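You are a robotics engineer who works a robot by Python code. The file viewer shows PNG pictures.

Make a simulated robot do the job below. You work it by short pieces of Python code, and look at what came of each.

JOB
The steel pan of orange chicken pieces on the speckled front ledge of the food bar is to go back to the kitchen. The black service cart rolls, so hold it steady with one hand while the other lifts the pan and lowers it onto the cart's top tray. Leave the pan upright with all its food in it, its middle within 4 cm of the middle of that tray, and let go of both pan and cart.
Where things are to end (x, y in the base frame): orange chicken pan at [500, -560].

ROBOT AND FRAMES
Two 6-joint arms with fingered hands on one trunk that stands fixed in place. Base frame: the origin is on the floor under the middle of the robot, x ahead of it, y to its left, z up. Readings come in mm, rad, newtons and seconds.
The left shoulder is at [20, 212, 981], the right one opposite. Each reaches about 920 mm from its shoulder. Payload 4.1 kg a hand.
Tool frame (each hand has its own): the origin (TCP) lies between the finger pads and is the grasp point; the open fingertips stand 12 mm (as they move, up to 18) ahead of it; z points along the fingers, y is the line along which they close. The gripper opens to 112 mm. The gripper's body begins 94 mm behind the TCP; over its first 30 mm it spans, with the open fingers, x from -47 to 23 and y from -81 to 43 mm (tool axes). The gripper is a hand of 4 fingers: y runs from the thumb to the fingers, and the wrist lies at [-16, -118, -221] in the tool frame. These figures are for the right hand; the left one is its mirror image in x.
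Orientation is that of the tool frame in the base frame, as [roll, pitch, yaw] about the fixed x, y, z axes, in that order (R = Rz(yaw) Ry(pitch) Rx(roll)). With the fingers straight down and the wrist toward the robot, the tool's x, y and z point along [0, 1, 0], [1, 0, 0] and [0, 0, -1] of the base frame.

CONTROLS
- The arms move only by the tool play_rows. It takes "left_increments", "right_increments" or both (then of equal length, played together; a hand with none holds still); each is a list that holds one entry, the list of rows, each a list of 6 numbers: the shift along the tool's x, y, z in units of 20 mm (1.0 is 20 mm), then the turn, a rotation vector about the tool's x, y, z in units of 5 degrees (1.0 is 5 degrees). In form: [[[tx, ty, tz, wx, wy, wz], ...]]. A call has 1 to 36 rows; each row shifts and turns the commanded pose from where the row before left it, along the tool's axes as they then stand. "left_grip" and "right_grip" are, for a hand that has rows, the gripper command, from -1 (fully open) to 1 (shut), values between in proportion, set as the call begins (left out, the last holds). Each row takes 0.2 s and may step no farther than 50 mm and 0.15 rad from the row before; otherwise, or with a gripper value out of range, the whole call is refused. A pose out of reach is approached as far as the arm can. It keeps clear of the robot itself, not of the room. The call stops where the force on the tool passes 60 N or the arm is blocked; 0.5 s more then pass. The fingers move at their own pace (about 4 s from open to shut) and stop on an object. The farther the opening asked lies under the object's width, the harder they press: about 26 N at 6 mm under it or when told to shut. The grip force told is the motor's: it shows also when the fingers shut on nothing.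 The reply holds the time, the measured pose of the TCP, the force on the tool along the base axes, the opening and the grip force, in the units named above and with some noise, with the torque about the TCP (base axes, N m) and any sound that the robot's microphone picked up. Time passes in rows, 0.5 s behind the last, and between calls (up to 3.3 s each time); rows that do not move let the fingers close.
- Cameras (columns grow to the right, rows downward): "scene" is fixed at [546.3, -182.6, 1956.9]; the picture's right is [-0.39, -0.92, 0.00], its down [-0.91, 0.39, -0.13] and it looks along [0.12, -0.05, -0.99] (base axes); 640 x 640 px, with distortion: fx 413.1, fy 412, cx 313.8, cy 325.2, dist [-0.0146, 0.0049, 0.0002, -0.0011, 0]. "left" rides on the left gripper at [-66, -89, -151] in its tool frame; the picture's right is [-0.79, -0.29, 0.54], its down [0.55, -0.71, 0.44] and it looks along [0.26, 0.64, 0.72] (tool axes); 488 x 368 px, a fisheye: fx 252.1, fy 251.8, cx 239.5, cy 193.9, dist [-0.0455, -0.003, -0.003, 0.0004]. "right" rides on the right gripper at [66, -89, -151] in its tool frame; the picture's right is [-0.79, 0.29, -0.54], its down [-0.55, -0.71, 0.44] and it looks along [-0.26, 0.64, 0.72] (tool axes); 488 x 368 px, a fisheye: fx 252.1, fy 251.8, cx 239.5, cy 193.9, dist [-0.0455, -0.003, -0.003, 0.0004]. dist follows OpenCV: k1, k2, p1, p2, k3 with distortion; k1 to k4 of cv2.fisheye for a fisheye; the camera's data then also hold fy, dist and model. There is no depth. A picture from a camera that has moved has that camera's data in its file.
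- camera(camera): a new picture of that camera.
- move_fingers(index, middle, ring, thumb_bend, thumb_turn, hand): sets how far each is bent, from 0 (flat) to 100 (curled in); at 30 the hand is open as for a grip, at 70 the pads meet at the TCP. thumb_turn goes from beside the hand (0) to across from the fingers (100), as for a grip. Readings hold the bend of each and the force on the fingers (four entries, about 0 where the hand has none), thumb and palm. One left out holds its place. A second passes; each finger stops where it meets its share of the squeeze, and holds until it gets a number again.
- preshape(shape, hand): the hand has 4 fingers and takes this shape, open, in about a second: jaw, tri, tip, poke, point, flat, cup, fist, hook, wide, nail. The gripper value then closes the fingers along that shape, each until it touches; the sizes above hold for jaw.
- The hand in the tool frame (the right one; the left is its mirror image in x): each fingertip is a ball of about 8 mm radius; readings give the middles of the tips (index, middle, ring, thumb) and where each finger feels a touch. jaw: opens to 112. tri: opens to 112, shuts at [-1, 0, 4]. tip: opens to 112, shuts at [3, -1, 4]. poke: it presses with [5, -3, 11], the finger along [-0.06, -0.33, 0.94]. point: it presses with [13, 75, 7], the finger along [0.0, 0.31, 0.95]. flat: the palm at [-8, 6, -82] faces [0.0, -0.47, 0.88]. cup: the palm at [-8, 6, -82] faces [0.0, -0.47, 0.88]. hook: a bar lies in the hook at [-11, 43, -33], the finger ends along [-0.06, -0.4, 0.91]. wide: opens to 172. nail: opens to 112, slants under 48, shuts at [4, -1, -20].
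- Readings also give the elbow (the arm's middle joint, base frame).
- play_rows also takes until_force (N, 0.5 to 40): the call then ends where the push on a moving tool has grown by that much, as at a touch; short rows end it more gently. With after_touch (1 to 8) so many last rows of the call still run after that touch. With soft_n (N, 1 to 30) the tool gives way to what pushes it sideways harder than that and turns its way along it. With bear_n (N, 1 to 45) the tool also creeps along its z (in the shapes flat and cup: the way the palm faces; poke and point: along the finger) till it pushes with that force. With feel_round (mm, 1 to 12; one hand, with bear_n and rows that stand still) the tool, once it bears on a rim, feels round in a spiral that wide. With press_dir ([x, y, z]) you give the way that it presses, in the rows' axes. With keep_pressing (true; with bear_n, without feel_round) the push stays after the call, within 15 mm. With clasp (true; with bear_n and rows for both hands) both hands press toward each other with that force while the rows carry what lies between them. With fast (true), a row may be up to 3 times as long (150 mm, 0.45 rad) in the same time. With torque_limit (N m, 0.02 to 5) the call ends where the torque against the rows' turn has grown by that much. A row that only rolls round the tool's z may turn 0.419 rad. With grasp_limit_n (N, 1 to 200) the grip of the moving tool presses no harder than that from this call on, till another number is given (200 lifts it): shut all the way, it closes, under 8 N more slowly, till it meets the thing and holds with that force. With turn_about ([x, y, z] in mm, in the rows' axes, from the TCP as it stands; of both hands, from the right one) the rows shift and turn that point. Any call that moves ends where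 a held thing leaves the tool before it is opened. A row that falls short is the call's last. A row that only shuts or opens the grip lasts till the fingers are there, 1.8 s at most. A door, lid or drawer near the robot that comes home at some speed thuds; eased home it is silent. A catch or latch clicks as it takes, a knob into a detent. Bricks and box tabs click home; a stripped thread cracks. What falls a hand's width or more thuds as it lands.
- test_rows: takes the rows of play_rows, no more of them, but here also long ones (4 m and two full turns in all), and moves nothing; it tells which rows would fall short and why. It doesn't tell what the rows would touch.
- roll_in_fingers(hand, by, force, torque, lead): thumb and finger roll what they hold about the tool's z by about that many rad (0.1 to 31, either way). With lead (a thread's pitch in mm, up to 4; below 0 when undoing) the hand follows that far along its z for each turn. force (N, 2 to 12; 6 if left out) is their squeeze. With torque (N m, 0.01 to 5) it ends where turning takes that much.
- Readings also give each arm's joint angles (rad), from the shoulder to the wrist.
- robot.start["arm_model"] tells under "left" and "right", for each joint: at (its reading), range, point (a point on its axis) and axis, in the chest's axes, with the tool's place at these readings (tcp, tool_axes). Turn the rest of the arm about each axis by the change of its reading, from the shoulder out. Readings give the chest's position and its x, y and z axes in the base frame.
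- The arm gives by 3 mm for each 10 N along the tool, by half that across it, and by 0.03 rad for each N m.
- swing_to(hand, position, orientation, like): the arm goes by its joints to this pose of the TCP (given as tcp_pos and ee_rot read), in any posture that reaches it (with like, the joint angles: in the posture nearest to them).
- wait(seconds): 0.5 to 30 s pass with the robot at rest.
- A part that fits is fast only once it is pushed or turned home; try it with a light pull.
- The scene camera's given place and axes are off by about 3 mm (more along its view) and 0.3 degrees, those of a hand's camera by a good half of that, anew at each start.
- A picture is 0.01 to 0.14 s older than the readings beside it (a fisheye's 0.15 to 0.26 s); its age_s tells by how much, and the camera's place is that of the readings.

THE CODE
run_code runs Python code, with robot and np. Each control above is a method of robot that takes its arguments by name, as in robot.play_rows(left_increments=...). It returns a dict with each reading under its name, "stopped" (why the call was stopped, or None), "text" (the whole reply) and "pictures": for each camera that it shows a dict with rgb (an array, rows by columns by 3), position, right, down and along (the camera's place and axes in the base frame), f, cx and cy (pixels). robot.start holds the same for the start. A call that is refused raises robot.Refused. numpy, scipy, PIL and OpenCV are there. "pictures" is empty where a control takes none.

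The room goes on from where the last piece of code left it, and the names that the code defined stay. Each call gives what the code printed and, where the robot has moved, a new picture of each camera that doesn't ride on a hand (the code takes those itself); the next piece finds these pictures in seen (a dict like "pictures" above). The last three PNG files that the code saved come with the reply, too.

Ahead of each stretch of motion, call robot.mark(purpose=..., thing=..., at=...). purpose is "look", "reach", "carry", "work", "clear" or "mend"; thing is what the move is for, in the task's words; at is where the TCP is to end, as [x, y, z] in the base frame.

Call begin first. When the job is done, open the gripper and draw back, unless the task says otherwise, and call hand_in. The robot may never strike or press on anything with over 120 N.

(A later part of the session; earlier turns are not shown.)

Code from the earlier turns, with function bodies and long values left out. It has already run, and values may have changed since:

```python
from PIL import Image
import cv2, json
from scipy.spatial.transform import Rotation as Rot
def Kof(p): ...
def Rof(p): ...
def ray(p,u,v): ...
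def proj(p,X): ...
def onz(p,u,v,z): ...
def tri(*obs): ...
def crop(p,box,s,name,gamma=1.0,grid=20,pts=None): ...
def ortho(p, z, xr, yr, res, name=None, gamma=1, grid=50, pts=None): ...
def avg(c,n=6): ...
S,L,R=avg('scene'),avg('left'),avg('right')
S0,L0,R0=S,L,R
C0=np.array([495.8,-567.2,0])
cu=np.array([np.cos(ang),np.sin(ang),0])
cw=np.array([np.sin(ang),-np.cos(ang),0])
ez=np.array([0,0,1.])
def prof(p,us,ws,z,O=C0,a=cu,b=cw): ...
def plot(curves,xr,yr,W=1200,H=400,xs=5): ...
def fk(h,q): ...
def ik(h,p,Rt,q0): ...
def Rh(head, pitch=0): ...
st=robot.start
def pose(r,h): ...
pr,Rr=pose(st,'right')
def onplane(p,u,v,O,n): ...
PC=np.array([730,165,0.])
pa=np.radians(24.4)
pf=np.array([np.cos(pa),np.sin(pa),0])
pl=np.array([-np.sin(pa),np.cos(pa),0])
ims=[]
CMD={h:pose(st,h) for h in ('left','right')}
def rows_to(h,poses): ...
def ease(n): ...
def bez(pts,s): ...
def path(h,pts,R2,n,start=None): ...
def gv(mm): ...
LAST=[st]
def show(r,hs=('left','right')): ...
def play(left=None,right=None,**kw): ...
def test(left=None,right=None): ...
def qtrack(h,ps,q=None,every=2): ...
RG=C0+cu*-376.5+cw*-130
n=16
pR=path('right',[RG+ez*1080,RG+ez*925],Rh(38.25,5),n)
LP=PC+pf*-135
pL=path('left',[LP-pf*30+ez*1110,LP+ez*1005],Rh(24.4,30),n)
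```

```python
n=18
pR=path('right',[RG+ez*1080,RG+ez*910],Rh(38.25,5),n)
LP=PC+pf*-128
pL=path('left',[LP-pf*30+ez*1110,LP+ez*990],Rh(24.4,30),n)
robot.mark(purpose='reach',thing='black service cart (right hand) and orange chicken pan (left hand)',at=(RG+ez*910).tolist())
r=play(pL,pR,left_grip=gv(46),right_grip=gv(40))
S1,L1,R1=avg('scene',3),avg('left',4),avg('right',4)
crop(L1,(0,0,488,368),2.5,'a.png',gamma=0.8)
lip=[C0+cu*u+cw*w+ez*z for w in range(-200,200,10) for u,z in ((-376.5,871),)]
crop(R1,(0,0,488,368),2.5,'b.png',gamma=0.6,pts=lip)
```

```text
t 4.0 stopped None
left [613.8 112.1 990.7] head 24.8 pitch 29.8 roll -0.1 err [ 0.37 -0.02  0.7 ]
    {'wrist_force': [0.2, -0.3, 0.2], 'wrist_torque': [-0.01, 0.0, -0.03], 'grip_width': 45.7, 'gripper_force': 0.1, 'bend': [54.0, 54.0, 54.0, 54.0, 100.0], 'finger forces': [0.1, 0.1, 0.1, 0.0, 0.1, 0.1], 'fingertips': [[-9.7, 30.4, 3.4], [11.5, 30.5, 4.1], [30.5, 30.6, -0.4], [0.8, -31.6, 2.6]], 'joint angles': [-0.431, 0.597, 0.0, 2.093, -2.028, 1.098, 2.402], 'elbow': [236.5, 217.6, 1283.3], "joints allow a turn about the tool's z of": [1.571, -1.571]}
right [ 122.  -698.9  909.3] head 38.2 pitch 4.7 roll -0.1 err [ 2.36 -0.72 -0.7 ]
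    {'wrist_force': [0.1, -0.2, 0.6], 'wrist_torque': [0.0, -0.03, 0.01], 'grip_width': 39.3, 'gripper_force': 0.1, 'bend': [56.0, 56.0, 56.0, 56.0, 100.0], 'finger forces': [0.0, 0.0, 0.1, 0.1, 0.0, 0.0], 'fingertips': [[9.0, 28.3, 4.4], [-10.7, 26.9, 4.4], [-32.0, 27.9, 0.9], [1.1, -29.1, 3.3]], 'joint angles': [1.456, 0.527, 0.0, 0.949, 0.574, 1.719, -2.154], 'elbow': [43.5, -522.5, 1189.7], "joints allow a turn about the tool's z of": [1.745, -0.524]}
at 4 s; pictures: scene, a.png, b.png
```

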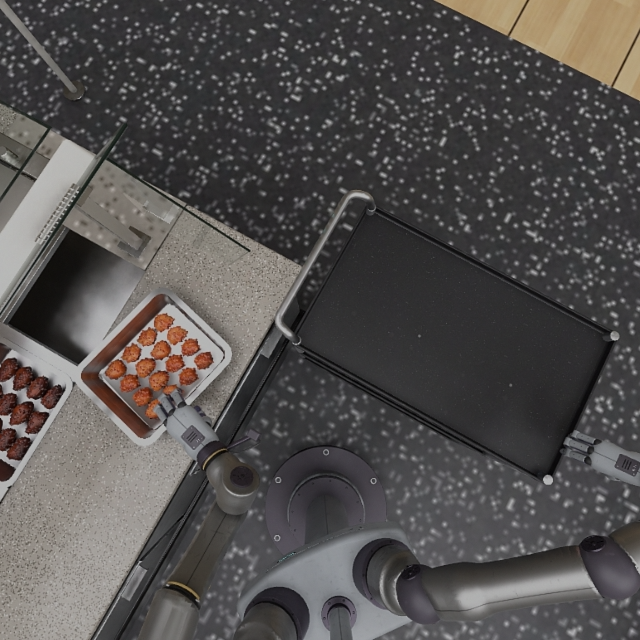

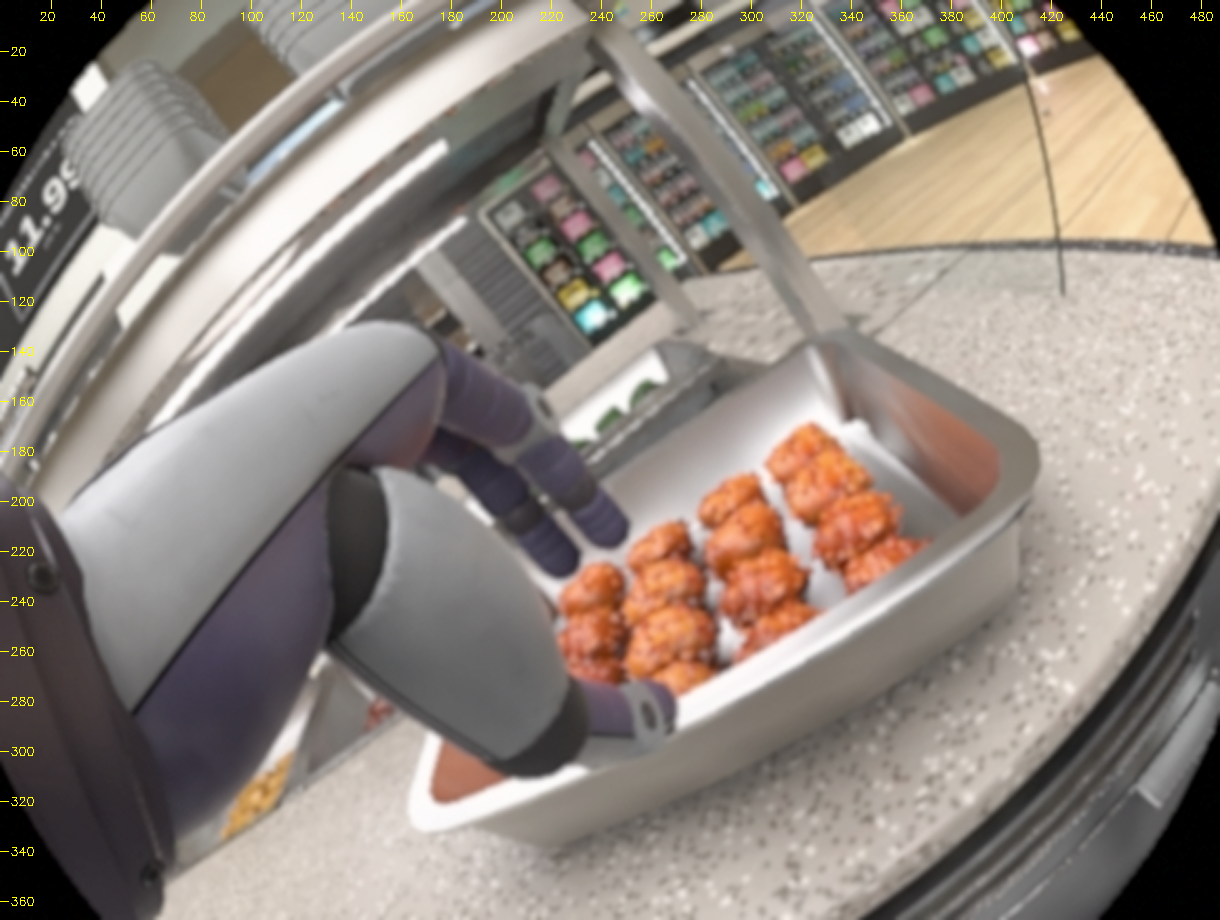

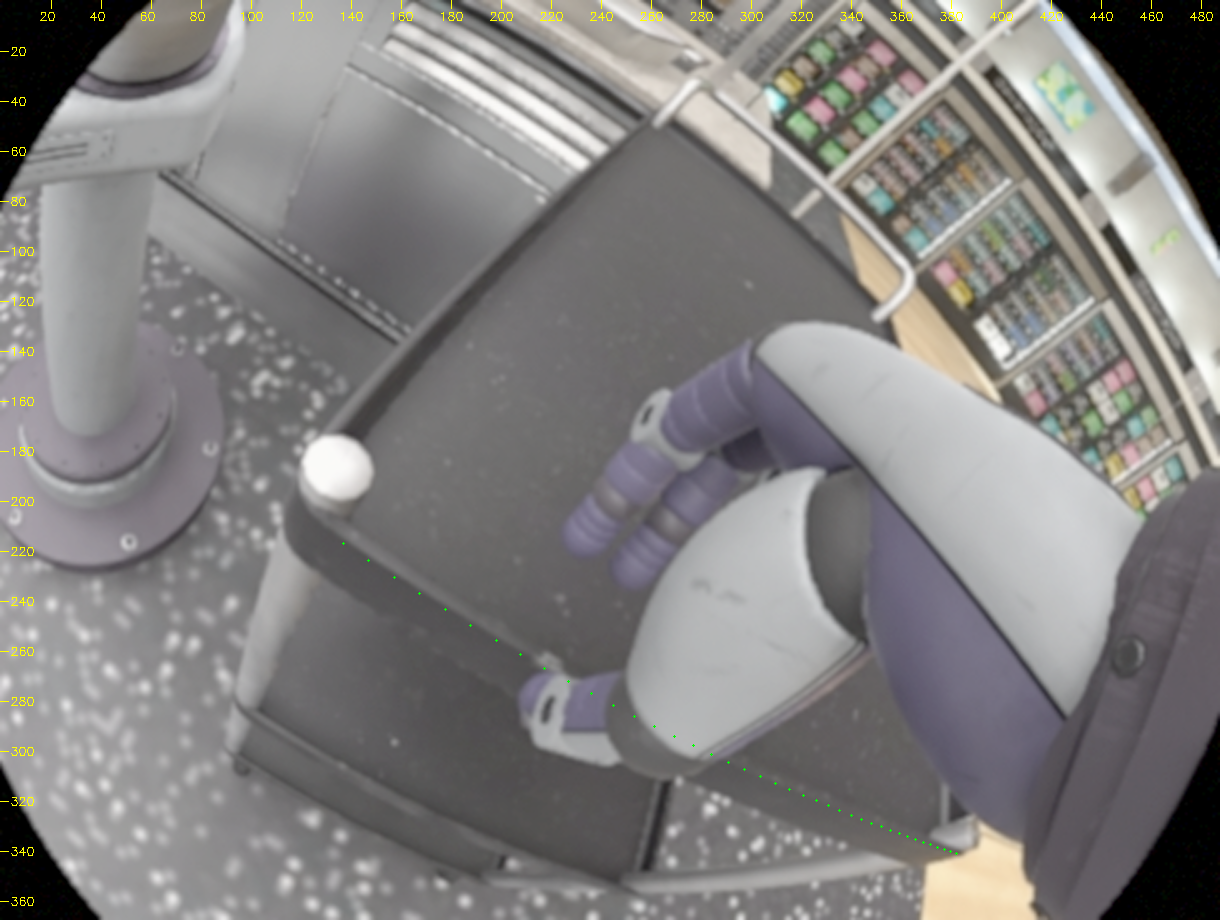

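```python
X,e=tri((S1,548,479.3),(R1,134.5,186.3)); print('post',X,e,(X-C0)@cu,(X-C0)@cw)
print('speck',tri((S1,419,335.3),(R1,299,113.5)))
def rr(hf,hl,z,O=None,f=None,l=None,step=10):
    O=PC if O is None else O; f=pf if f is None else f; l=pl if l is None else l
    return [O+f*s*hf+l*t+ez*z for s in(-1,1) for t in np.arange(-hl+25,hl-20,step)]+[O+f*t+l*s*hl+ez*z for s in(-1,1) for t in np.arange(-hf+25,hf-20,step)]
crop(L1,(150,110,430,350),4.4,'a.png',gamma=1,pts=rr(133.5,161,947)+rr(117.5,145,947)+rr(107,134,884))
ws=np.arange(-420,-340,.5)
ims=[plot([(ws,prof(R1,np.arange(-190,-150,2),ws,871,a=cw,b=cu),(0,0,255)),(ws,prof(S1,np.arange(-190,-165,2),ws,871,a=cw,b=cu),(255,0,0))],(-420,-340),(10,90),H=300)]
ws=np.arange(-200,-100,.5)
ims+=[plot([(ws,prof(L1,np.arange(-40,-10,2),ws,947,PC,pl,pf),(0,0,255)),(ws,prof(L1,np.arange(70,100,2),ws,947,PC,pl,pf),(255,0,0))],(-200,-100),(60,250),H=300)]
Image.fromarray(np.vstack(ims)).save('b.png')
print((L1['position']-PC)@pf,(L1['position']-PC)@pl,L1['position'][2],(R1['position']-C0)@cu,R1['position'][2])
# ledge height by matching the speckle
def ncc(z,xr,yr,p1,p2,m=8):
    a=ortho(p1,z,xr,yr,1,grid=0).mean(2).astype(np.float32); b=ortho(p2,z,xr,yr,1,grid=0).mean(2).astype(np.float32)
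    hp=lambda v:cv2.GaussianBlur(v,(0,0),1.2)-cv2.GaussianBlur(v,(0,0),6)
    c=cv2.matchTemplate(hp(a),hp(b)[m:-m,m:-m],cv2.TM_CCOEFF_NORMED); _,mx,_,loc=cv2.minMaxLoc(c); return round(mx,2),(m-loc[1],m-loc[0])
for z in range(872,892,2): print(z,ncc(z,(535,590),(110,200),S0,L1),ncc(z,(460,540),(220,320),S0,L1),ncc(z,(700,800),(-130,-60),S0,L1))
```

```text
post [  80.3 -624.3  884.4] [2.5, 2.5] -361.657304441968 -212.37856328681022
speck (array([ 539.4, -485.7,  850.8]), [2.9, 2.9])
-280.6239068912853 -65.74513579780063 1077.5 -476.5672936061227 1051.7
872 (0.25, (3, 3)) (0.1, (3, 6)) (0.53, (-5, -7))
874 (0.24, (4, 3)) (0.1, (3, 8)) (0.49, (-4, -8))
876 (0.25, (-1, -2)) (0.08, (4, 8)) (0.4, (-6, -8))
878 (0.26, (0, -1)) (0.08, (-3, -8)) (0.4, (-7, -8))
880 (0.27, (1, 0)) (0.08, (-3, -8)) (0.42, (-8, -8))
882 (0.27, (2, 1)) (0.08, (-2, -8)) (0.44, (-8, -8))
884 (0.26, (2, 2)) (0.07, (8, 2)) (0.44, (-7, -8))
886 (0.26, (3, 3)) (0.07, (-1, -8)) (0.44, (-8, -8))
888 (0.25, (3, 4)) (0.07, (-1, -8)) (0.44, (-8, -8))
890 (0.23, (4, 5)) (0.06, (-1, -8)) (0.43, (-8, -8))
at 4 s; pictures: a.png, b.png
```

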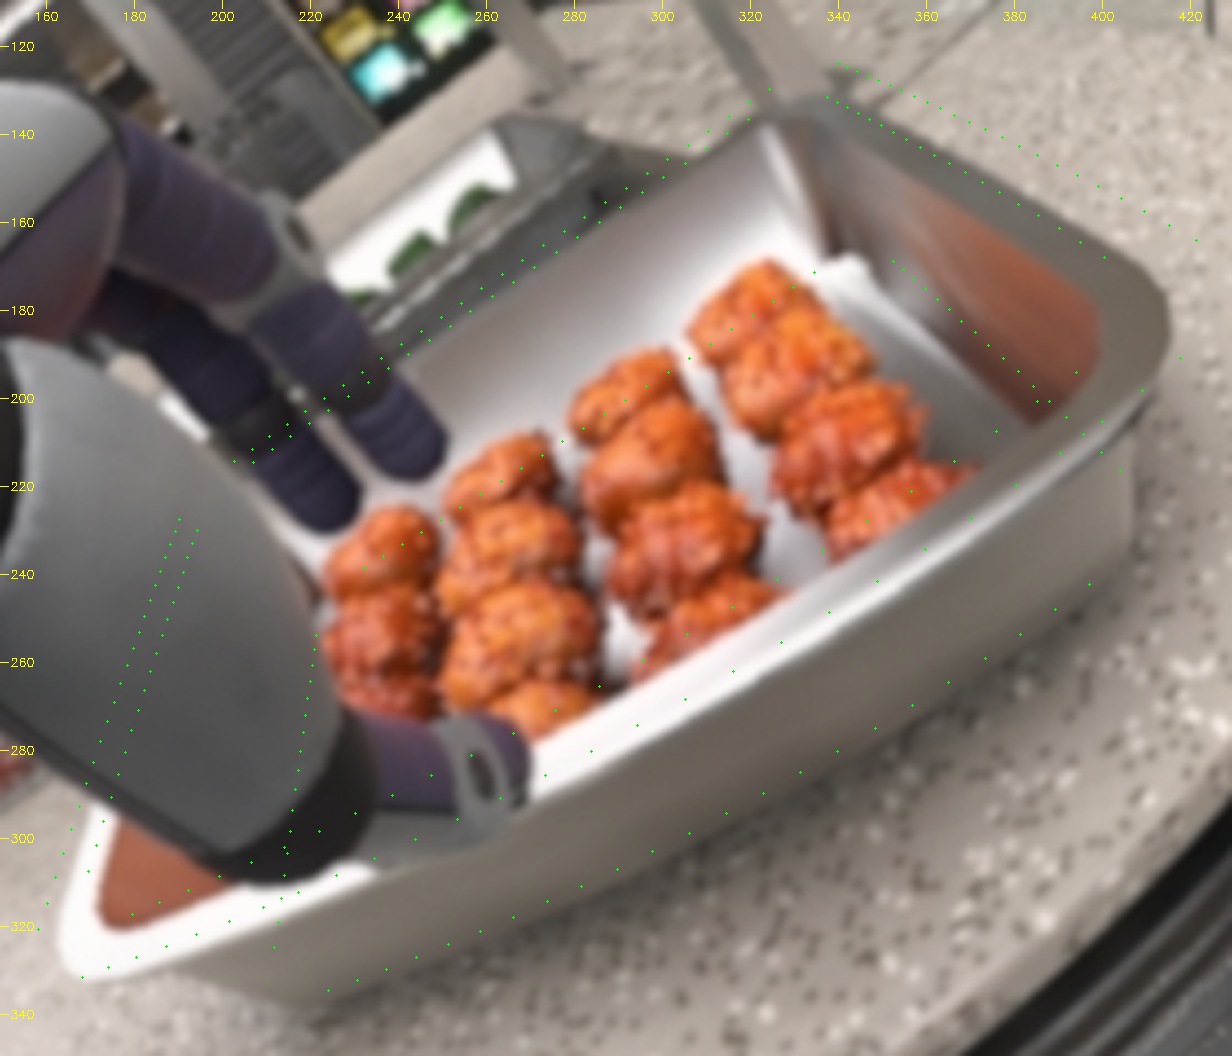

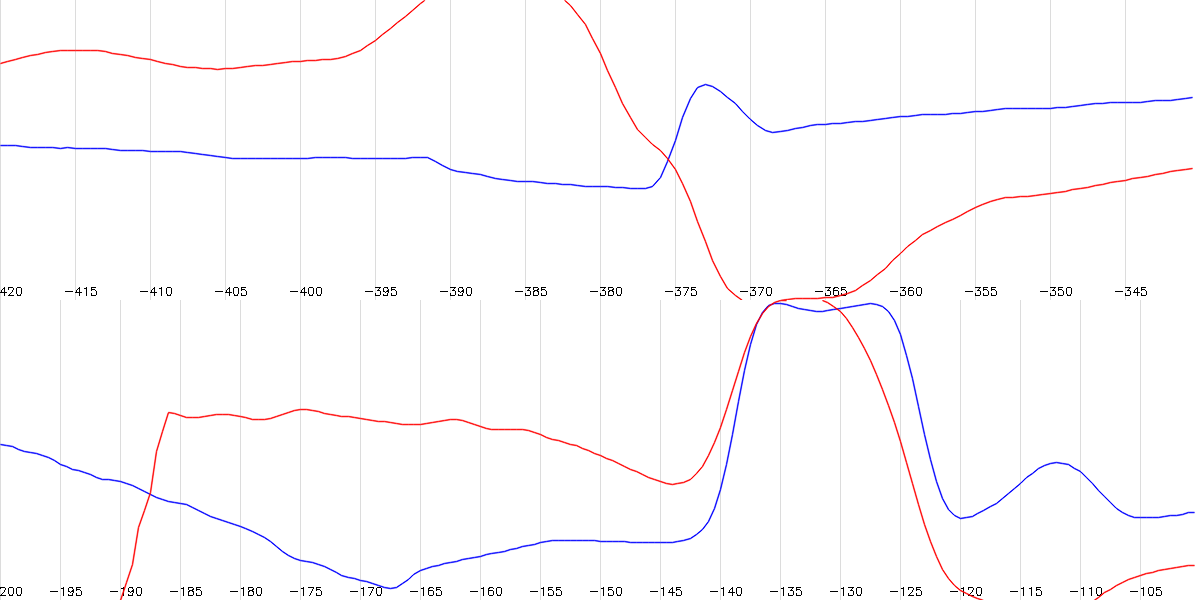

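```python
c2=lambda x,y:(150+x/4.4-.5,110+y/4.4-.5)
def edge(pixL,axis,sceneval):
    out=[]
    for px in pixL:
        o,d=ray(L1,*c2(*px)); so=S0['position']
        a0=(o-PC)@axis; sa=d@axis/d[2]; b0=(so-PC)@axis; sb=(sceneval-b0)/(947-so[2])
        z=(b0-sb*so[2]-a0+sa*o[2])/(sa-sb); out.append((round(z,1),round(a0+sa*(z-o[2]),1)))
    return out
print('near inner',edge([(600,702),(750,618),(900,518),(170,915)],pf,-117.5))
print('near outer',edge([(600,777),(750,690),(200,945)],pf,-133.5))
print('right outer',edge([(950,160),(1100,243)],pl,-160))
print('right inner',edge([(950,193),(1060,272)],pl,-144))
print('far inner',edge([(500,308),(700,170)],pf,118.5))
print('left outer',edge([(75,860)],pl,162),'inner',edge([(110,850)],pl,146))
print('far right bottom corner',tri((S0,169,304),(L1,*c2(850,258))))
for px in [(330,1003),(600,880),(800,770),(1000,655)]:
    print([ (z,round((onz(L1,*c2(*px),z)-PC)@pf,1)) for z in (870,875,880)])
print('glass foot',tri((R0,58,65),(L1,424.5,117)),tri((R0,58,65),(L1,424.5,117),(S0,221,267)))
crop(L1,(200,180,488,368),4.4,'a.png',gamma=1.3)
for z in range(864,884,2): print(z,ncc(z,(700,800),(-130,-60),S0,L1,12),ncc(z,(560,610),(60,120),S0,L1,8),ncc(z,(700,800),(-130,-60),R0,L1,12),ncc(z,(700,800),(-130,-60),S0,R0,12))
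```

```text
near inner [(np.float64(942.6), np.float64(-116.7)), (np.float64(941.6), np.float64(-116.5)), (np.float64(942.5), np.float64(-116.6)), (np.float64(941.2), np.float64(-116.4))]
near outer [(np.float64(938.6), np.float64(-132.0)), (np.float64(939.6), np.float64(-132.2)), (np.float64(942.9), np.float64(-132.8))]
right outer [(np.float64(927.0), np.float64(-158.4)), (np.float64(929.3), np.float64(-158.6))]
right inner [(np.float64(936.2), np.float64(-143.0)), (np.float64(933.8), np.float64(-142.7))]
far inner [(np.float64(940.2), np.float64(121.4)), (np.float64(940.1), np.float64(121.4))]
left outer [(np.float64(940.5), np.float64(164.6))] inner [(np.float64(939.8), np.float64(148.8))]
far right bottom corner (array([874.4,  94. , 882.7]), [0.6, 0.6])
[(870, np.float64(-99.4)), (875, np.float64(-103.8)), (880, np.float64(-108.1))]
[(870, np.float64(-95.3)), (875, np.float64(-99.8)), (880, np.float64(-104.2))]
[(870, np.float64(-93.5)), (875, np.float64(-98.0)), (880, np.float64(-102.5))]
[(870, np.float64(-96.3)), (875, np.float64(-100.7)), (880, np.float64(-105.2))]
glass foot (array([924.6, -85.9, 879.5]), [2.9, 2.9]) (array([915.7, -80.8, 884.4]), [9.1, 2.9, 11.0])
864 (0.64, (-11, -3)) (0.61, (-5, -5)) (0.55, (-6, 3)) (0.68, (-7, -5))
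866 (0.67, (-10, -4)) (0.73, (-4, -5)) (0.52, (-5, 0)) (0.67, (-6, -4))
868 (0.67, (-9, -5)) (0.79, (-3, -5)) (0.49, (-5, -2)) (0.67, (-4, -3))
870 (0.65, (-7, -6)) (0.86, (-3, -4)) (0.46, (-5, -4)) (0.67, (-3, -3))
872 (0.6, (-6, -7)) (0.89, (-2, -4)) (0.44, (-5, -6)) (0.66, (-2, -2))
874 (0.54, (-4, -9)) (0.9, (-2, -4)) (0.41, (-5, -8)) (0.65, (0, -1))
876 (0.48, (-7, -9)) (0.9, (-1, -3)) (0.37, (-5, -9)) (0.62, (1, 0))
878 (0.49, (-9, -7)) (0.9, (0, -3)) (0.32, (-5, -11)) (0.6, (3, 1))
880 (0.53, (-9, -7)) (0.88, (0, -2)) (0.33, (-12, -9)) (0.59, (4, 1))
882 (0.54, (-8, -8)) (0.89, (1, -2)) (0.34, (-12, -11)) (0.59, (6, 2))
at 4 s; pictures: a.png
```

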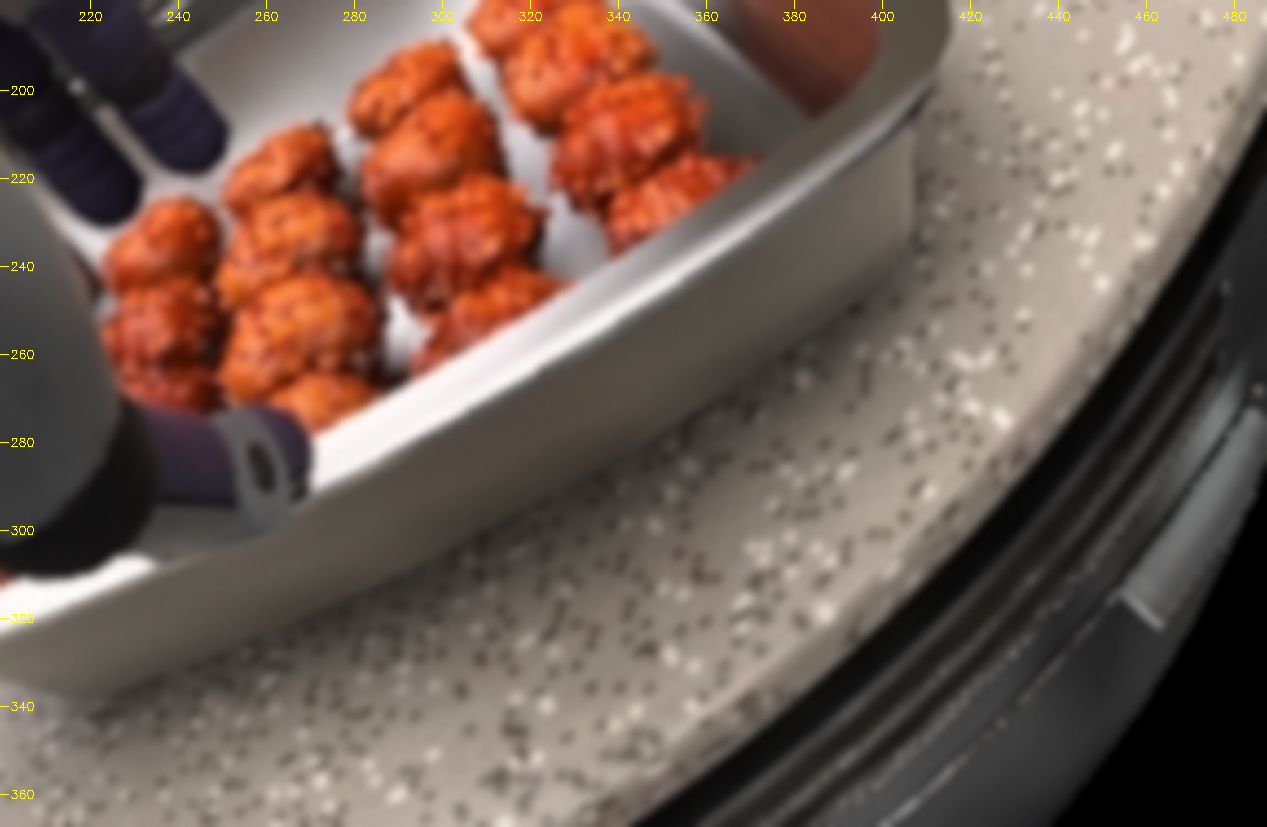

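```python
RG=C0+cu*-374+cw*-130
robot.mark(purpose='reach',thing='black service cart',at=(RG+ez*864.5).tolist())
r=play(right=path('right',[RG+ez*864.5],Rh(38.25,5),7),until_force=3)
if not r['stopped']:
    robot.mark(purpose='work',thing='black service cart (hold it steady)',at=(RG+ez*864.5).tolist())
    r=play(right=[CMD['right']]*2,right_grip=1)
R2=avg('right',4)
crop(R2,(100,120,380,350),4.4,'a.png',gamma=0.6)
```

```text
t 6.3 stopped None
left [613.8 112.1 990.7] head 24.7 pitch 29.8 roll -0.1 err [ 0.37 -0.02  0.7 ]
    {'wrist_force': [0.0, 0.4, 0.1], 'wrist_torque': [0.03, 0.02, 0.04], 'grip_width': 45.7, 'gripper_force': 0.0, 'bend': [54.0, 54.0, 54.0, 54.0, 100.0], 'finger forces': [0.1, 0.0, 0.0, 0.0, 0.0, 0.0], 'fingertips': [[-9.7, 30.4, 3.4], [11.5, 30.5, 4.1], [30.5, 30.6, -0.4], [0.8, -31.6, 2.6]], 'joint angles': [-0.431, 0.597, 0.0, 2.093, -2.028, 1.098, 2.4], 'elbow': [240.7, 213.8, 1284.8]}
right [ 122.2 -696.7  864. ] head 38.1 pitch 4.8 roll -0.1 err [ 0.6  -0.06 -0.5 ]
    {'wrist_force': [0.5, 0.8, 0.0], 'wrist_torque': [-0.03, -0.01, 0.0], 'grip_width': 39.3, 'gripper_force': 0.2, 'bend': [56.0, 56.0, 56.0, 56.0, 100.0], 'finger forces': [0.0, 0.0, 0.1, 0.1, 0.0, 0.0], 'fingertips': [[9.0, 28.3, 4.4], [-10.7, 26.9, 4.4], [-32.0, 27.9, 0.9], [1.1, -29.1, 3.3]], 'joint angles': [1.459, 0.567, 0.0, 1.035, 0.567, 1.616, -2.222], 'elbow': [48.2, -528.4, 1178.4], "joints allow a turn about the tool's z of": [1.745, -1.047]}
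t 8.5 stopped None
left [613.8 112.1 990.7] head 24.7 pitch 29.8 roll -0.1 err [ 0.37 -0.02  0.7 ]
    {'wrist_force': [0.3, 0.3, 0.2], 'mean force': [-0.03, -0.02, 0.06], 'wrist_torque': [0.0, 0.0, -0.01], 'grip_width': 45.7, 'gripper_force': 0.1, 'bend': [54.0, 54.0, 54.0, 54.0, 100.0], 'finger forces': [0.0, 0.1, 0.1, 0.1, 0.0, 0.0], 'fingertips': [[-9.7, 30.4, 3.4], [11.5, 30.5, 4.1], [30.5, 30.6, -0.4], [0.8, -31.6, 2.6]], 'joint angles': [-0.431, 0.597, 0.0, 2.093, -2.028, 1.098, 2.4], 'elbow': [240.7, 213.8, 1284.8]}
right [ 122.  -696.9  863.7] head 38.2 pitch 4.7 roll -0.2 err [ 0.4  -0.26 -0.8 ]
    {'wrist_force': [-1.1, 0.1, 0.4], 'mean force': [-0.32, -0.01, 0.45], 'wrist_torque': [-0.03, 0.0, 0.02], 'grip_width': 1.8, 'gripper_force': 25.2, 'bend': [70.0, 70.0, 70.0, 69.0, 100.0], 'finger forces': [13.5, 7.1, 2.2, 0.1, 23.9, 0.1], 'fingertips': [[7.0, 7.0, 4.1], [-11.0, 7.9, 4.9], [-28.5, 7.4, -1.4], [-0.2, -9.3, 3.8]], 'touch': [[6.7, 3.7, 4.4], [-10.8, 2.4, 3.2], [-28.8, 2.9, -1.3], [-0.2, -4.7, 3.1]], 'joint angles': [1.459, 0.567, 0.0, 1.035, 0.567, 1.616, -2.224], 'elbow': [48.2, -528.4, 1178.4], "joints allow a turn about the tool's z of": [1.745, -1.047]}
at 9 s; pictures: scene, a.png
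```

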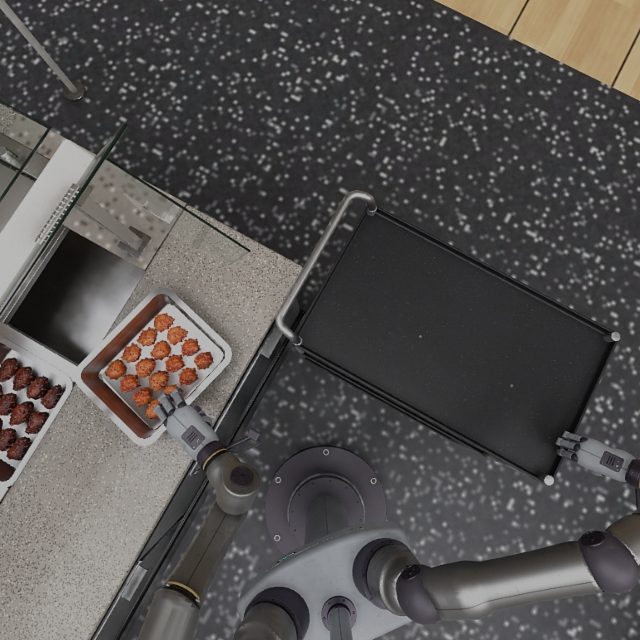

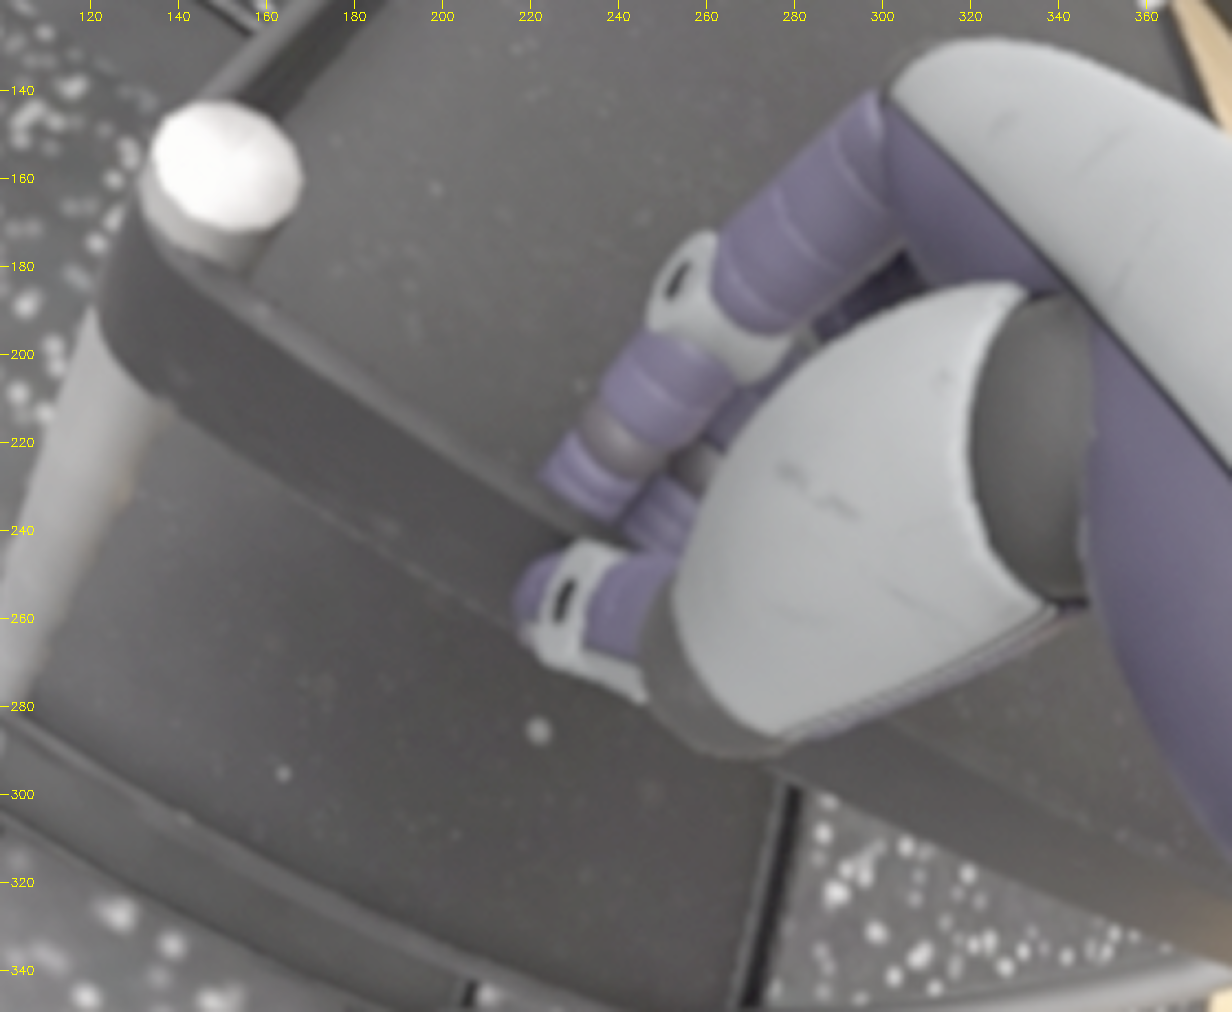

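```python
RT=dict(R2); RT.update(position=np.array([66,-89,-151.]))
pr,Rr=pose(LAST[0],'right')
for k in('right','down','along'): RT[k]=Rr.T@R2[k]
tp=lambda u,v,x:onplane(RT,u,v,np.array([x,0,0.]),np.array([1.,0,0]))
print('open: pip',tp(260,160.5,21),'ip',tp(207.7,310,10.5))
print('40: pip',tp(259.5,165.5,21),'ip',tp(219,283,10.5),'idx tip',tp(234,212.5,9),'idx dip',tp(246,199,10),'mid tip',tp(253.5,226,-10.7),'mid dip',tp(267,209,-11),'mid pip',tp(289,186,-11))
print('shut: pip',tp(254,184,20),tp(265,190,10),'dip',tp(241,218,8),'ip',tp(228,256,10.5),'mcp',tp(264,266,2),'cmc',tp(340,222,4),'mid dip',tp(260,227,-11))
print('thenar inner edge',tp(262,222,3),tp(280,200,3),tp(245,244,1),tp(255,245,2))
```

```text
open: pip [ 21.    49.37 -39.33] ip [ 10.5  -56.87 -18.96]
40: pip [ 21.    41.66 -41.68] ip [ 10.5  -38.9  -20.55] idx tip [ 9.  30.1  4. ] idx dip [ 10.    34.75 -12.54] mid tip [-10.7   28.41   2.48] mid dip [-11.    40.27 -10.97] mid pip [-11.    51.3  -35.25]
shut: pip [ 20.    23.84 -41.23] [ 10.    27.59 -39.1 ] dip [  8.    17.61 -11.41] ip [ 10.5  -19.12 -19.05] mcp [  2.   -29.77 -49.42] cmc [   4.    -25.1  -100.26] mid dip [-11.    22.87  -8.27]
thenar inner edge [  3.     6.34 -34.87] [  3.    17.34 -49.65] [  1.    -3.47 -17.1 ] [  2.   -10.41 -32.98]
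at 9 s; pictures: none, as the robot has not moved
```

```python
pp=lambda f,z,l=2:PC+pf*f+pl*l+ez*z
pL=path('left',[pp(-128,955),pp(-124,935),pp(-112,903.5)],Rh(24.4,35),14)
qtrack('left',pL,every=4)
robot.mark(purpose='reach',thing='steel pan of orange chicken',at=pp(-112,903.5).tolist())
r=play(left=pL,left_grip=gv(28),until_force=3)
L2=avg('left',4);S2=avg('scene',3)
crop(L2,(100,60,488,368),3.2,'a.png',gamma=0.8)
crop(S2,(60,270,270,480),5,'b.png')
```

```text
0 [613. 112. 988.] [-0.43  0.6   0.    2.1  -2.04  1.1   2.41] 0.0 [[239.0, 216.0, 1284.0], [412.0, 39.0, 1121.0]]
4 [614. 114. 963.] [-0.4   0.65  0.    2.13 -2.12  1.15  2.5 ] 0.0 [[254.0, 214.0, 1272.0], [410.0, 39.0, 1090.0]]
8 [619. 117. 929.] [-0.35  0.73  0.    2.15 -2.23  1.22  2.61] 0.0 [[278.0, 210.0, 1251.0], [411.0, 41.0, 1048.0]]
12 [627. 120. 905.] [-0.31  0.79  0.    2.14 -2.29  1.27  2.66] 0.0 [[296.0, 209.0, 1233.0], [416.0, 43.0, 1019.0]]
13 [627. 121. 904.] [-0.31  0.8   0.    2.14 -2.29  1.28  2.67] 0.0 [[297.0, 208.0, 1231.0], [417.0, 43.0, 1017.0]]
t 12.8 stopped None
left [626.1 122.  902.6] head 24.8 pitch 34.8 roll -0.3 err [-1.08  1.45 -0.9 ]
    {'wrist_force': [1.0, 0.1, -0.5], 'wrist_torque': [-0.01, -0.03, 0.0], 'grip_width': 28.2, 'gripper_force': 0.1, 'bend': [60.0, 60.0, 60.0, 60.0, 100.0], 'finger forces': [0.0, 0.1, 0.0, 0.0, 0.0, 0.0], 'fingertips': [[-8.4, 22.6, 4.6], [11.1, 21.8, 3.6], [29.9, 22.2, 0.1], [0.7, -22.6, 3.1]], 'joint angles': [-0.311, 0.794, 0.0, 2.145, -2.293, 1.278, 2.674], 'elbow': [297.2, 209.2, 1231.2], "joints allow a turn about the tool's z of": [0.698, -0.698]}
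right [ 122.2 -696.8  863.7] head 38.2 pitch 4.7 roll -0.2 err [ 0.6  -0.16 -0.8 ]
    {'wrist_force': [-0.7, -0.4, -0.6], 'wrist_torque': [0.02, 0.0, 0.05], 'grip_width': 1.8, 'gripper_force': 26.1, 'bend': [70.0, 70.0, 70.0, 69.0, 100.0], 'finger forces': [13.6, 7.3, 2.3, 0.1, 23.4, 0.0], 'fingertips': [[7.0, 7.0, 4.1], [-11.0, 7.9, 4.9], [-29.3, 8.0, -0.1], [-0.2, -9.3, 3.8]], 'touch': [[7.0, 3.1, 3.9], [-10.7, 2.1, 3.1], [-28.4, 2.7, -1.0], [0.4, -3.2, 2.9]], 'joint angles': [1.459, 0.567, 0.0, 1.035, 0.567, 1.616, -2.224], 'elbow': [48.2, -528.4, 1178.4]}
at 13 s; pictures: scene, a.png, b.png
```

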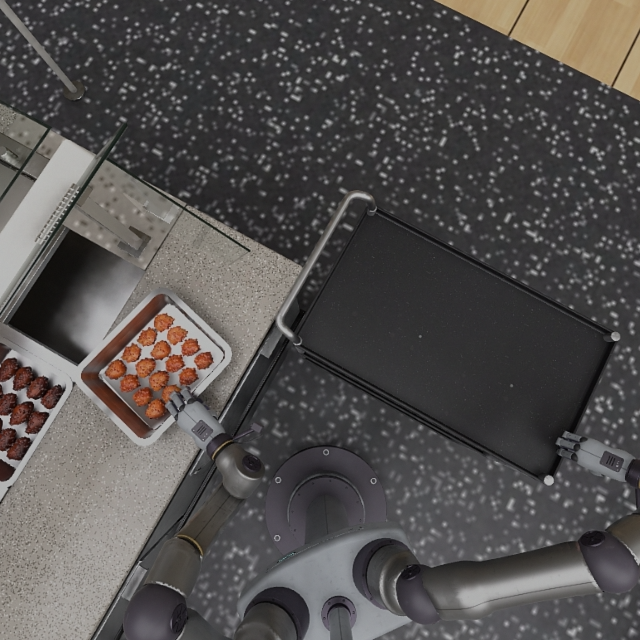

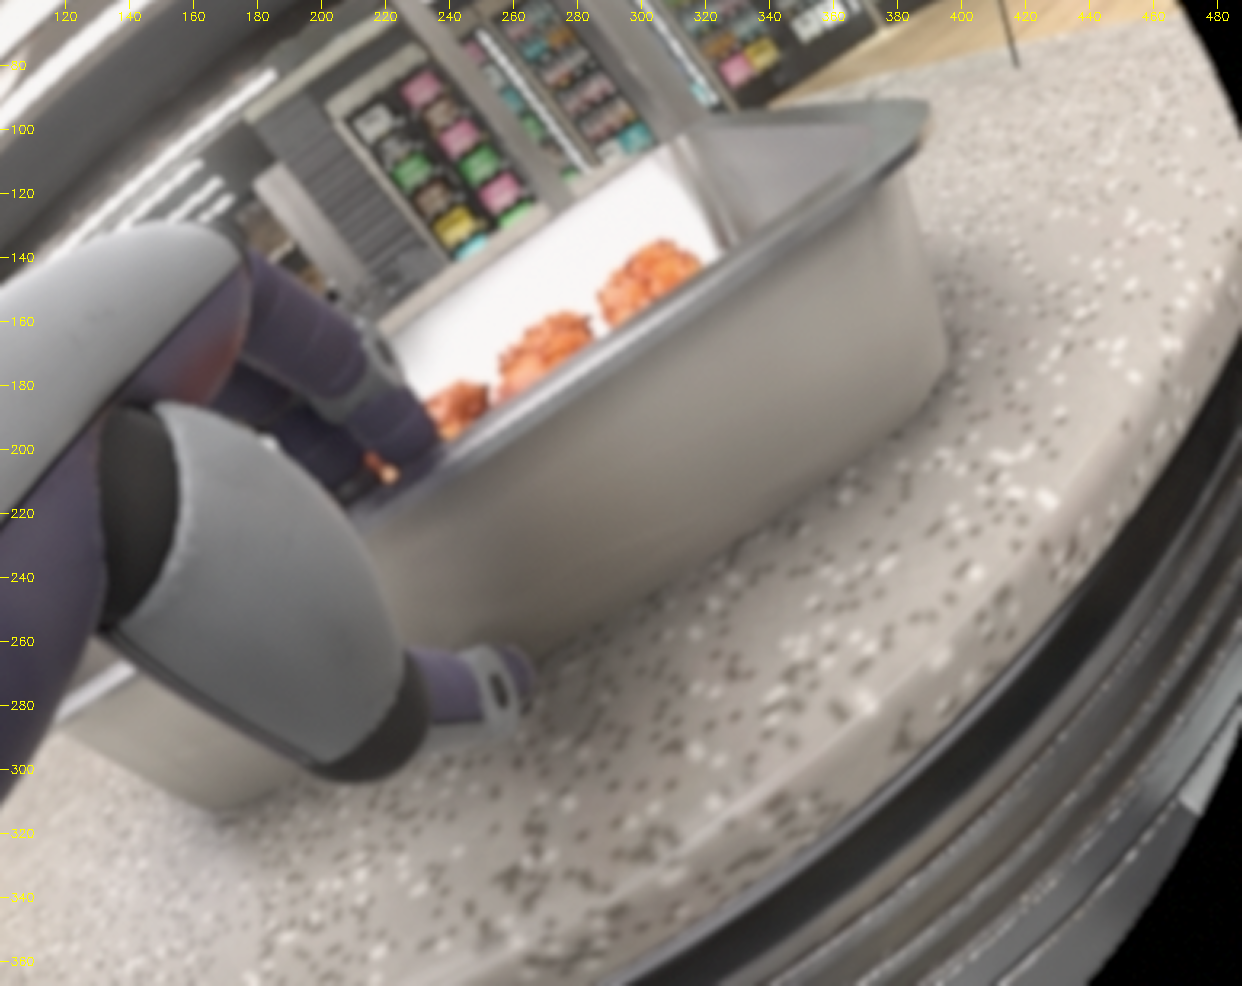

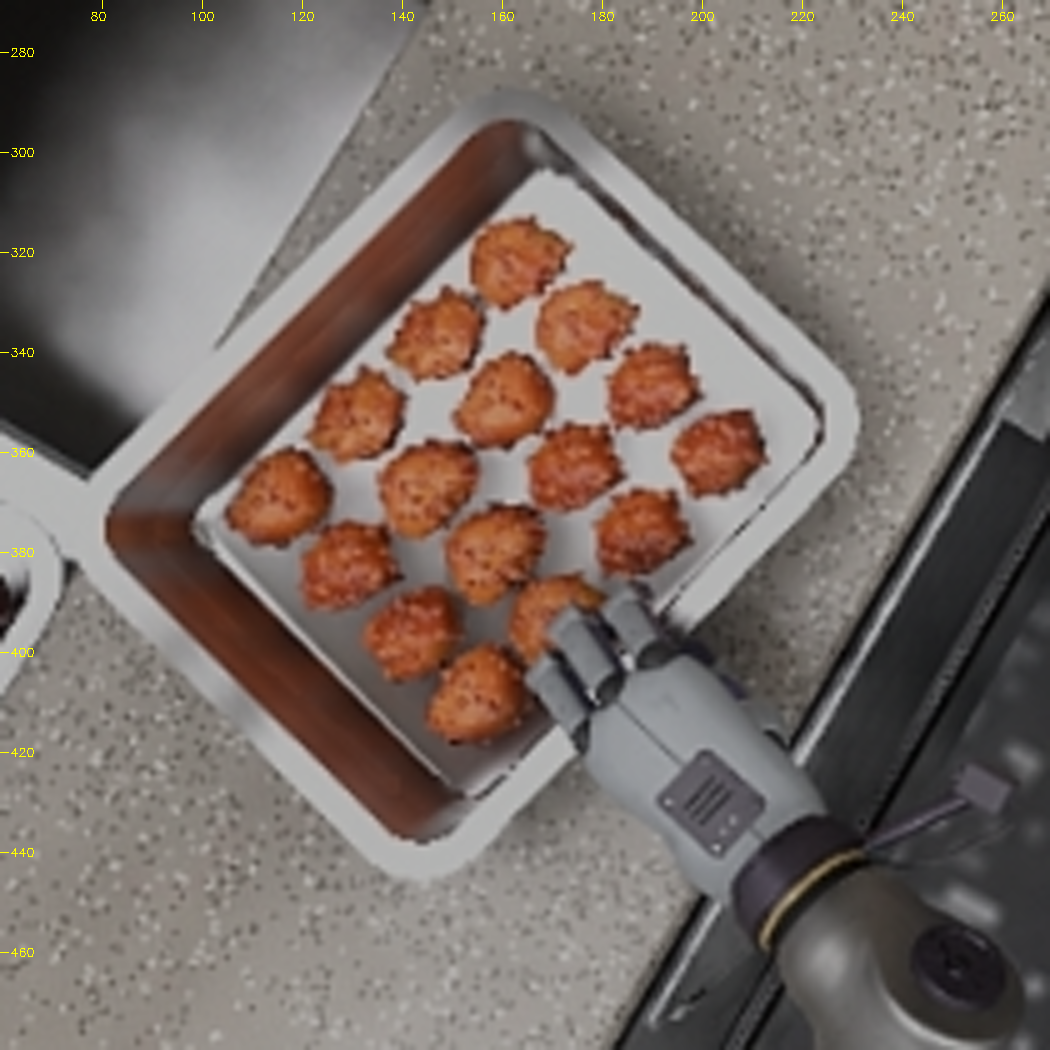

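```python
r=play(left=[CMD['left']]*2,left_grip=1)
L3=avg('left',4);S3=avg('scene',3)
crop(L3,(100,60,488,368),3.2,'a.png',gamma=0.8)
p_,R_=pose(r,'left')
for t in r.get('left_touch',[]):
    if t is not None and len(t)==3:
        X=p_+R_@np.array(t)-PC; print('touch f,l,z',round(X@pf,1),round(X@pl,1),round(X[2],1))
```

```text
t 14.7 stopped None
left [626.4 122.1 902.1] head 24.7 pitch 34.6 roll -0.1 err [-0.78  1.55 -1.4 ]
    {'wrist_force': [3.3, 1.1, -0.4], 'mean force': [1.16, 0.39, 0.44], 'wrist_torque': [-0.06, 0.29, -0.12], 'grip_width': 2.8, 'gripper_force': 26.1, 'bend': [69.0, 69.0, 67.0, 71.0, 100.0], 'finger forces': [14.1, 7.5, 3.3, 0.0, 21.6, 0.0], 'fingertips': [[-7.0, 10.3, 4.4], [10.3, 9.0, 5.0], [28.2, 12.0, -0.8], [-0.6, -4.6, 2.1]], 'touch': [[-8.2, 15.2, -19.1], [10.4, 5.4, 1.5], [30.0, 7.2, -3.2], [-0.3, 0.2, 5.7]], 'joint angles': [-0.309, 0.792, 0.0, 2.143, -2.29, 1.267, 2.667], 'elbow': [296.1, 208.8, 1231.8], "joints allow a turn about the tool's z of": [0.698, -0.698]}
right [ 122.3 -696.7  863.7] head 38.4 pitch 4.7 roll -0.2 err [ 0.7  -0.06 -0.8 ]
    {'wrist_force': [-0.2, 0.8, 1.0], 'mean force': [-0.23, 0.11, -0.05], 'wrist_torque': [0.02, 0.03, 0.08], 'grip_width': 1.6, 'gripper_force': 26.0, 'bend': [70.0, 70.0, 70.0, 69.0, 100.0], 'finger forces': [13.2, 6.9, 2.9, 0.0, 23.2, 0.1], 'fingertips': [[7.0, 7.0, 4.1], [-11.0, 7.9, 4.9], [-28.8, 7.3, -0.7], [-0.2, -9.3, 3.8]], 'touch': [[7.3, 2.9, 4.2], [-10.3, 1.3, 2.7], [-29.0, 3.1, -0.2], [-0.4, -4.2, 2.9]], 'joint angles': [1.459, 0.567, 0.0, 1.033, 0.567, 1.616, -2.224], 'elbow': [48.2, -528.4, 1178.4]}
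touch f,l,z -110.4 -4.4 926.5
touch f,l,z -106.8 14.2 903.9
touch f,l,z -108.1 33.8 908.8
touch f,l,z -108.7 3.4 897.5
at 15 s; pictures: scene, a.png
```

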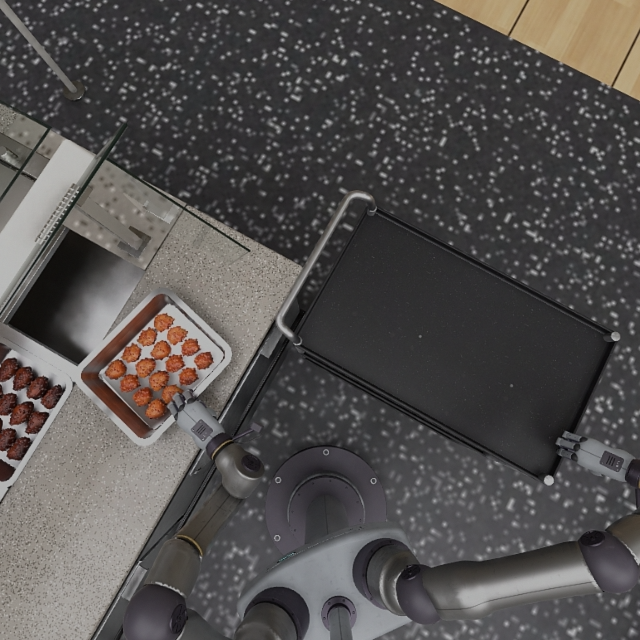

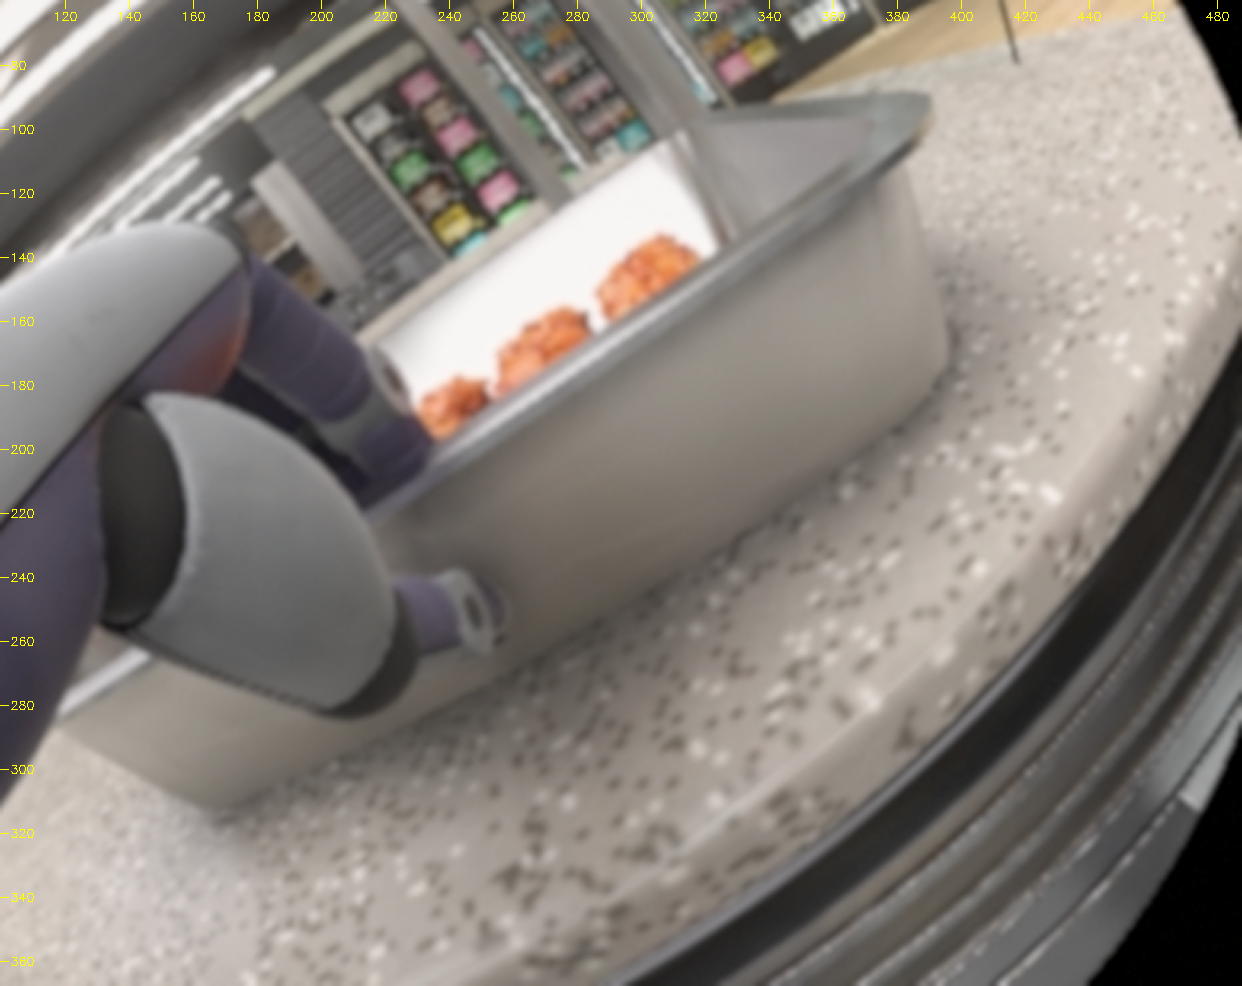

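```python
G0=pose(r,'left')
robot.mark(purpose='carry',thing='steel pan of orange chicken',at=[415,-487,878])
pL=path('left',[pp(-113,928)],Rh(24.4,38),7)
r=play(left=pL+[pL[-1]]*2)
L4=avg('left',4);S4=avg('scene',3);R4=avg('right',4)
crop(L4,(100,60,488,368),3.2,'a.png',gamma=0.8)
crop(S4,(60,270,270,480),5,'b.png')
crop(R4,(170,0,350,100),6,'c.png')
```

```text
t 17.2 stopped None
left [626.7 121.1 928.2] head 24.8 pitch 36.9 roll -0.1 err [0.43 0.96 0.2 ]
    {'wrist_force': [0.5, 1.0, -10.5], 'mean force': [0.08, 0.3, -10.77], 'wrist_torque': [-0.52, 1.09, 0.01], 'grip_width': 3.2, 'gripper_force': 26.5, 'bend': [68.0, 70.0, 68.0, 69.0, 100.0], 'finger forces': [25.2, 6.3, 4.3, 0.1, 37.5, 0.1], 'fingertips': [[-7.6, 11.1, 3.8], [11.1, 7.9, 4.5], [29.3, 10.1, -0.1], [-0.2, -8.1, 3.0]], 'touch': [[-9.1, 18.9, -24.1], [11.3, 3.7, 1.9], [30.5, 19.3, -21.1], [0.2, -4.2, 4.4]], 'joint angles': [-0.333, 0.761, 0.0, 2.15, -2.279, 1.295, 2.649], 'elbow': [288.0, 209.8, 1241.6], "joints allow a turn about the tool's z of": [0.698, -0.698]}
right [ 122.4 -696.7  863.7] head 38.4 pitch 4.7 roll -0.2 err [ 0.8  -0.06 -0.8 ]
    {'wrist_force': [0.0, 0.6, -0.8], 'mean force': [-0.38, -0.12, -0.04], 'wrist_torque': [0.0, 0.01, 0.1], 'grip_width': 1.6, 'gripper_force': 25.7, 'bend': [70.0, 70.0, 70.0, 69.0, 100.0], 'finger forces': [13.0, 7.6, 2.3, 0.1, 23.2, 0.1], 'fingertips': [[7.0, 7.0, 4.1], [-11.0, 7.9, 4.9], [-28.8, 7.3, -0.7], [0.6, -9.5, 3.6]], 'touch': [[7.4, 2.1, 4.0], [-11.9, 2.1, 2.3], [-29.7, 2.7, -0.3], [0.5, -4.3, 2.4]], 'joint angles': [1.459, 0.567, 0.0, 1.035, 0.567, 1.616, -2.224], 'elbow': [48.2, -528.4, 1178.4]}
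at 17 s; pictures: scene, a.png, b.png, c.png
```

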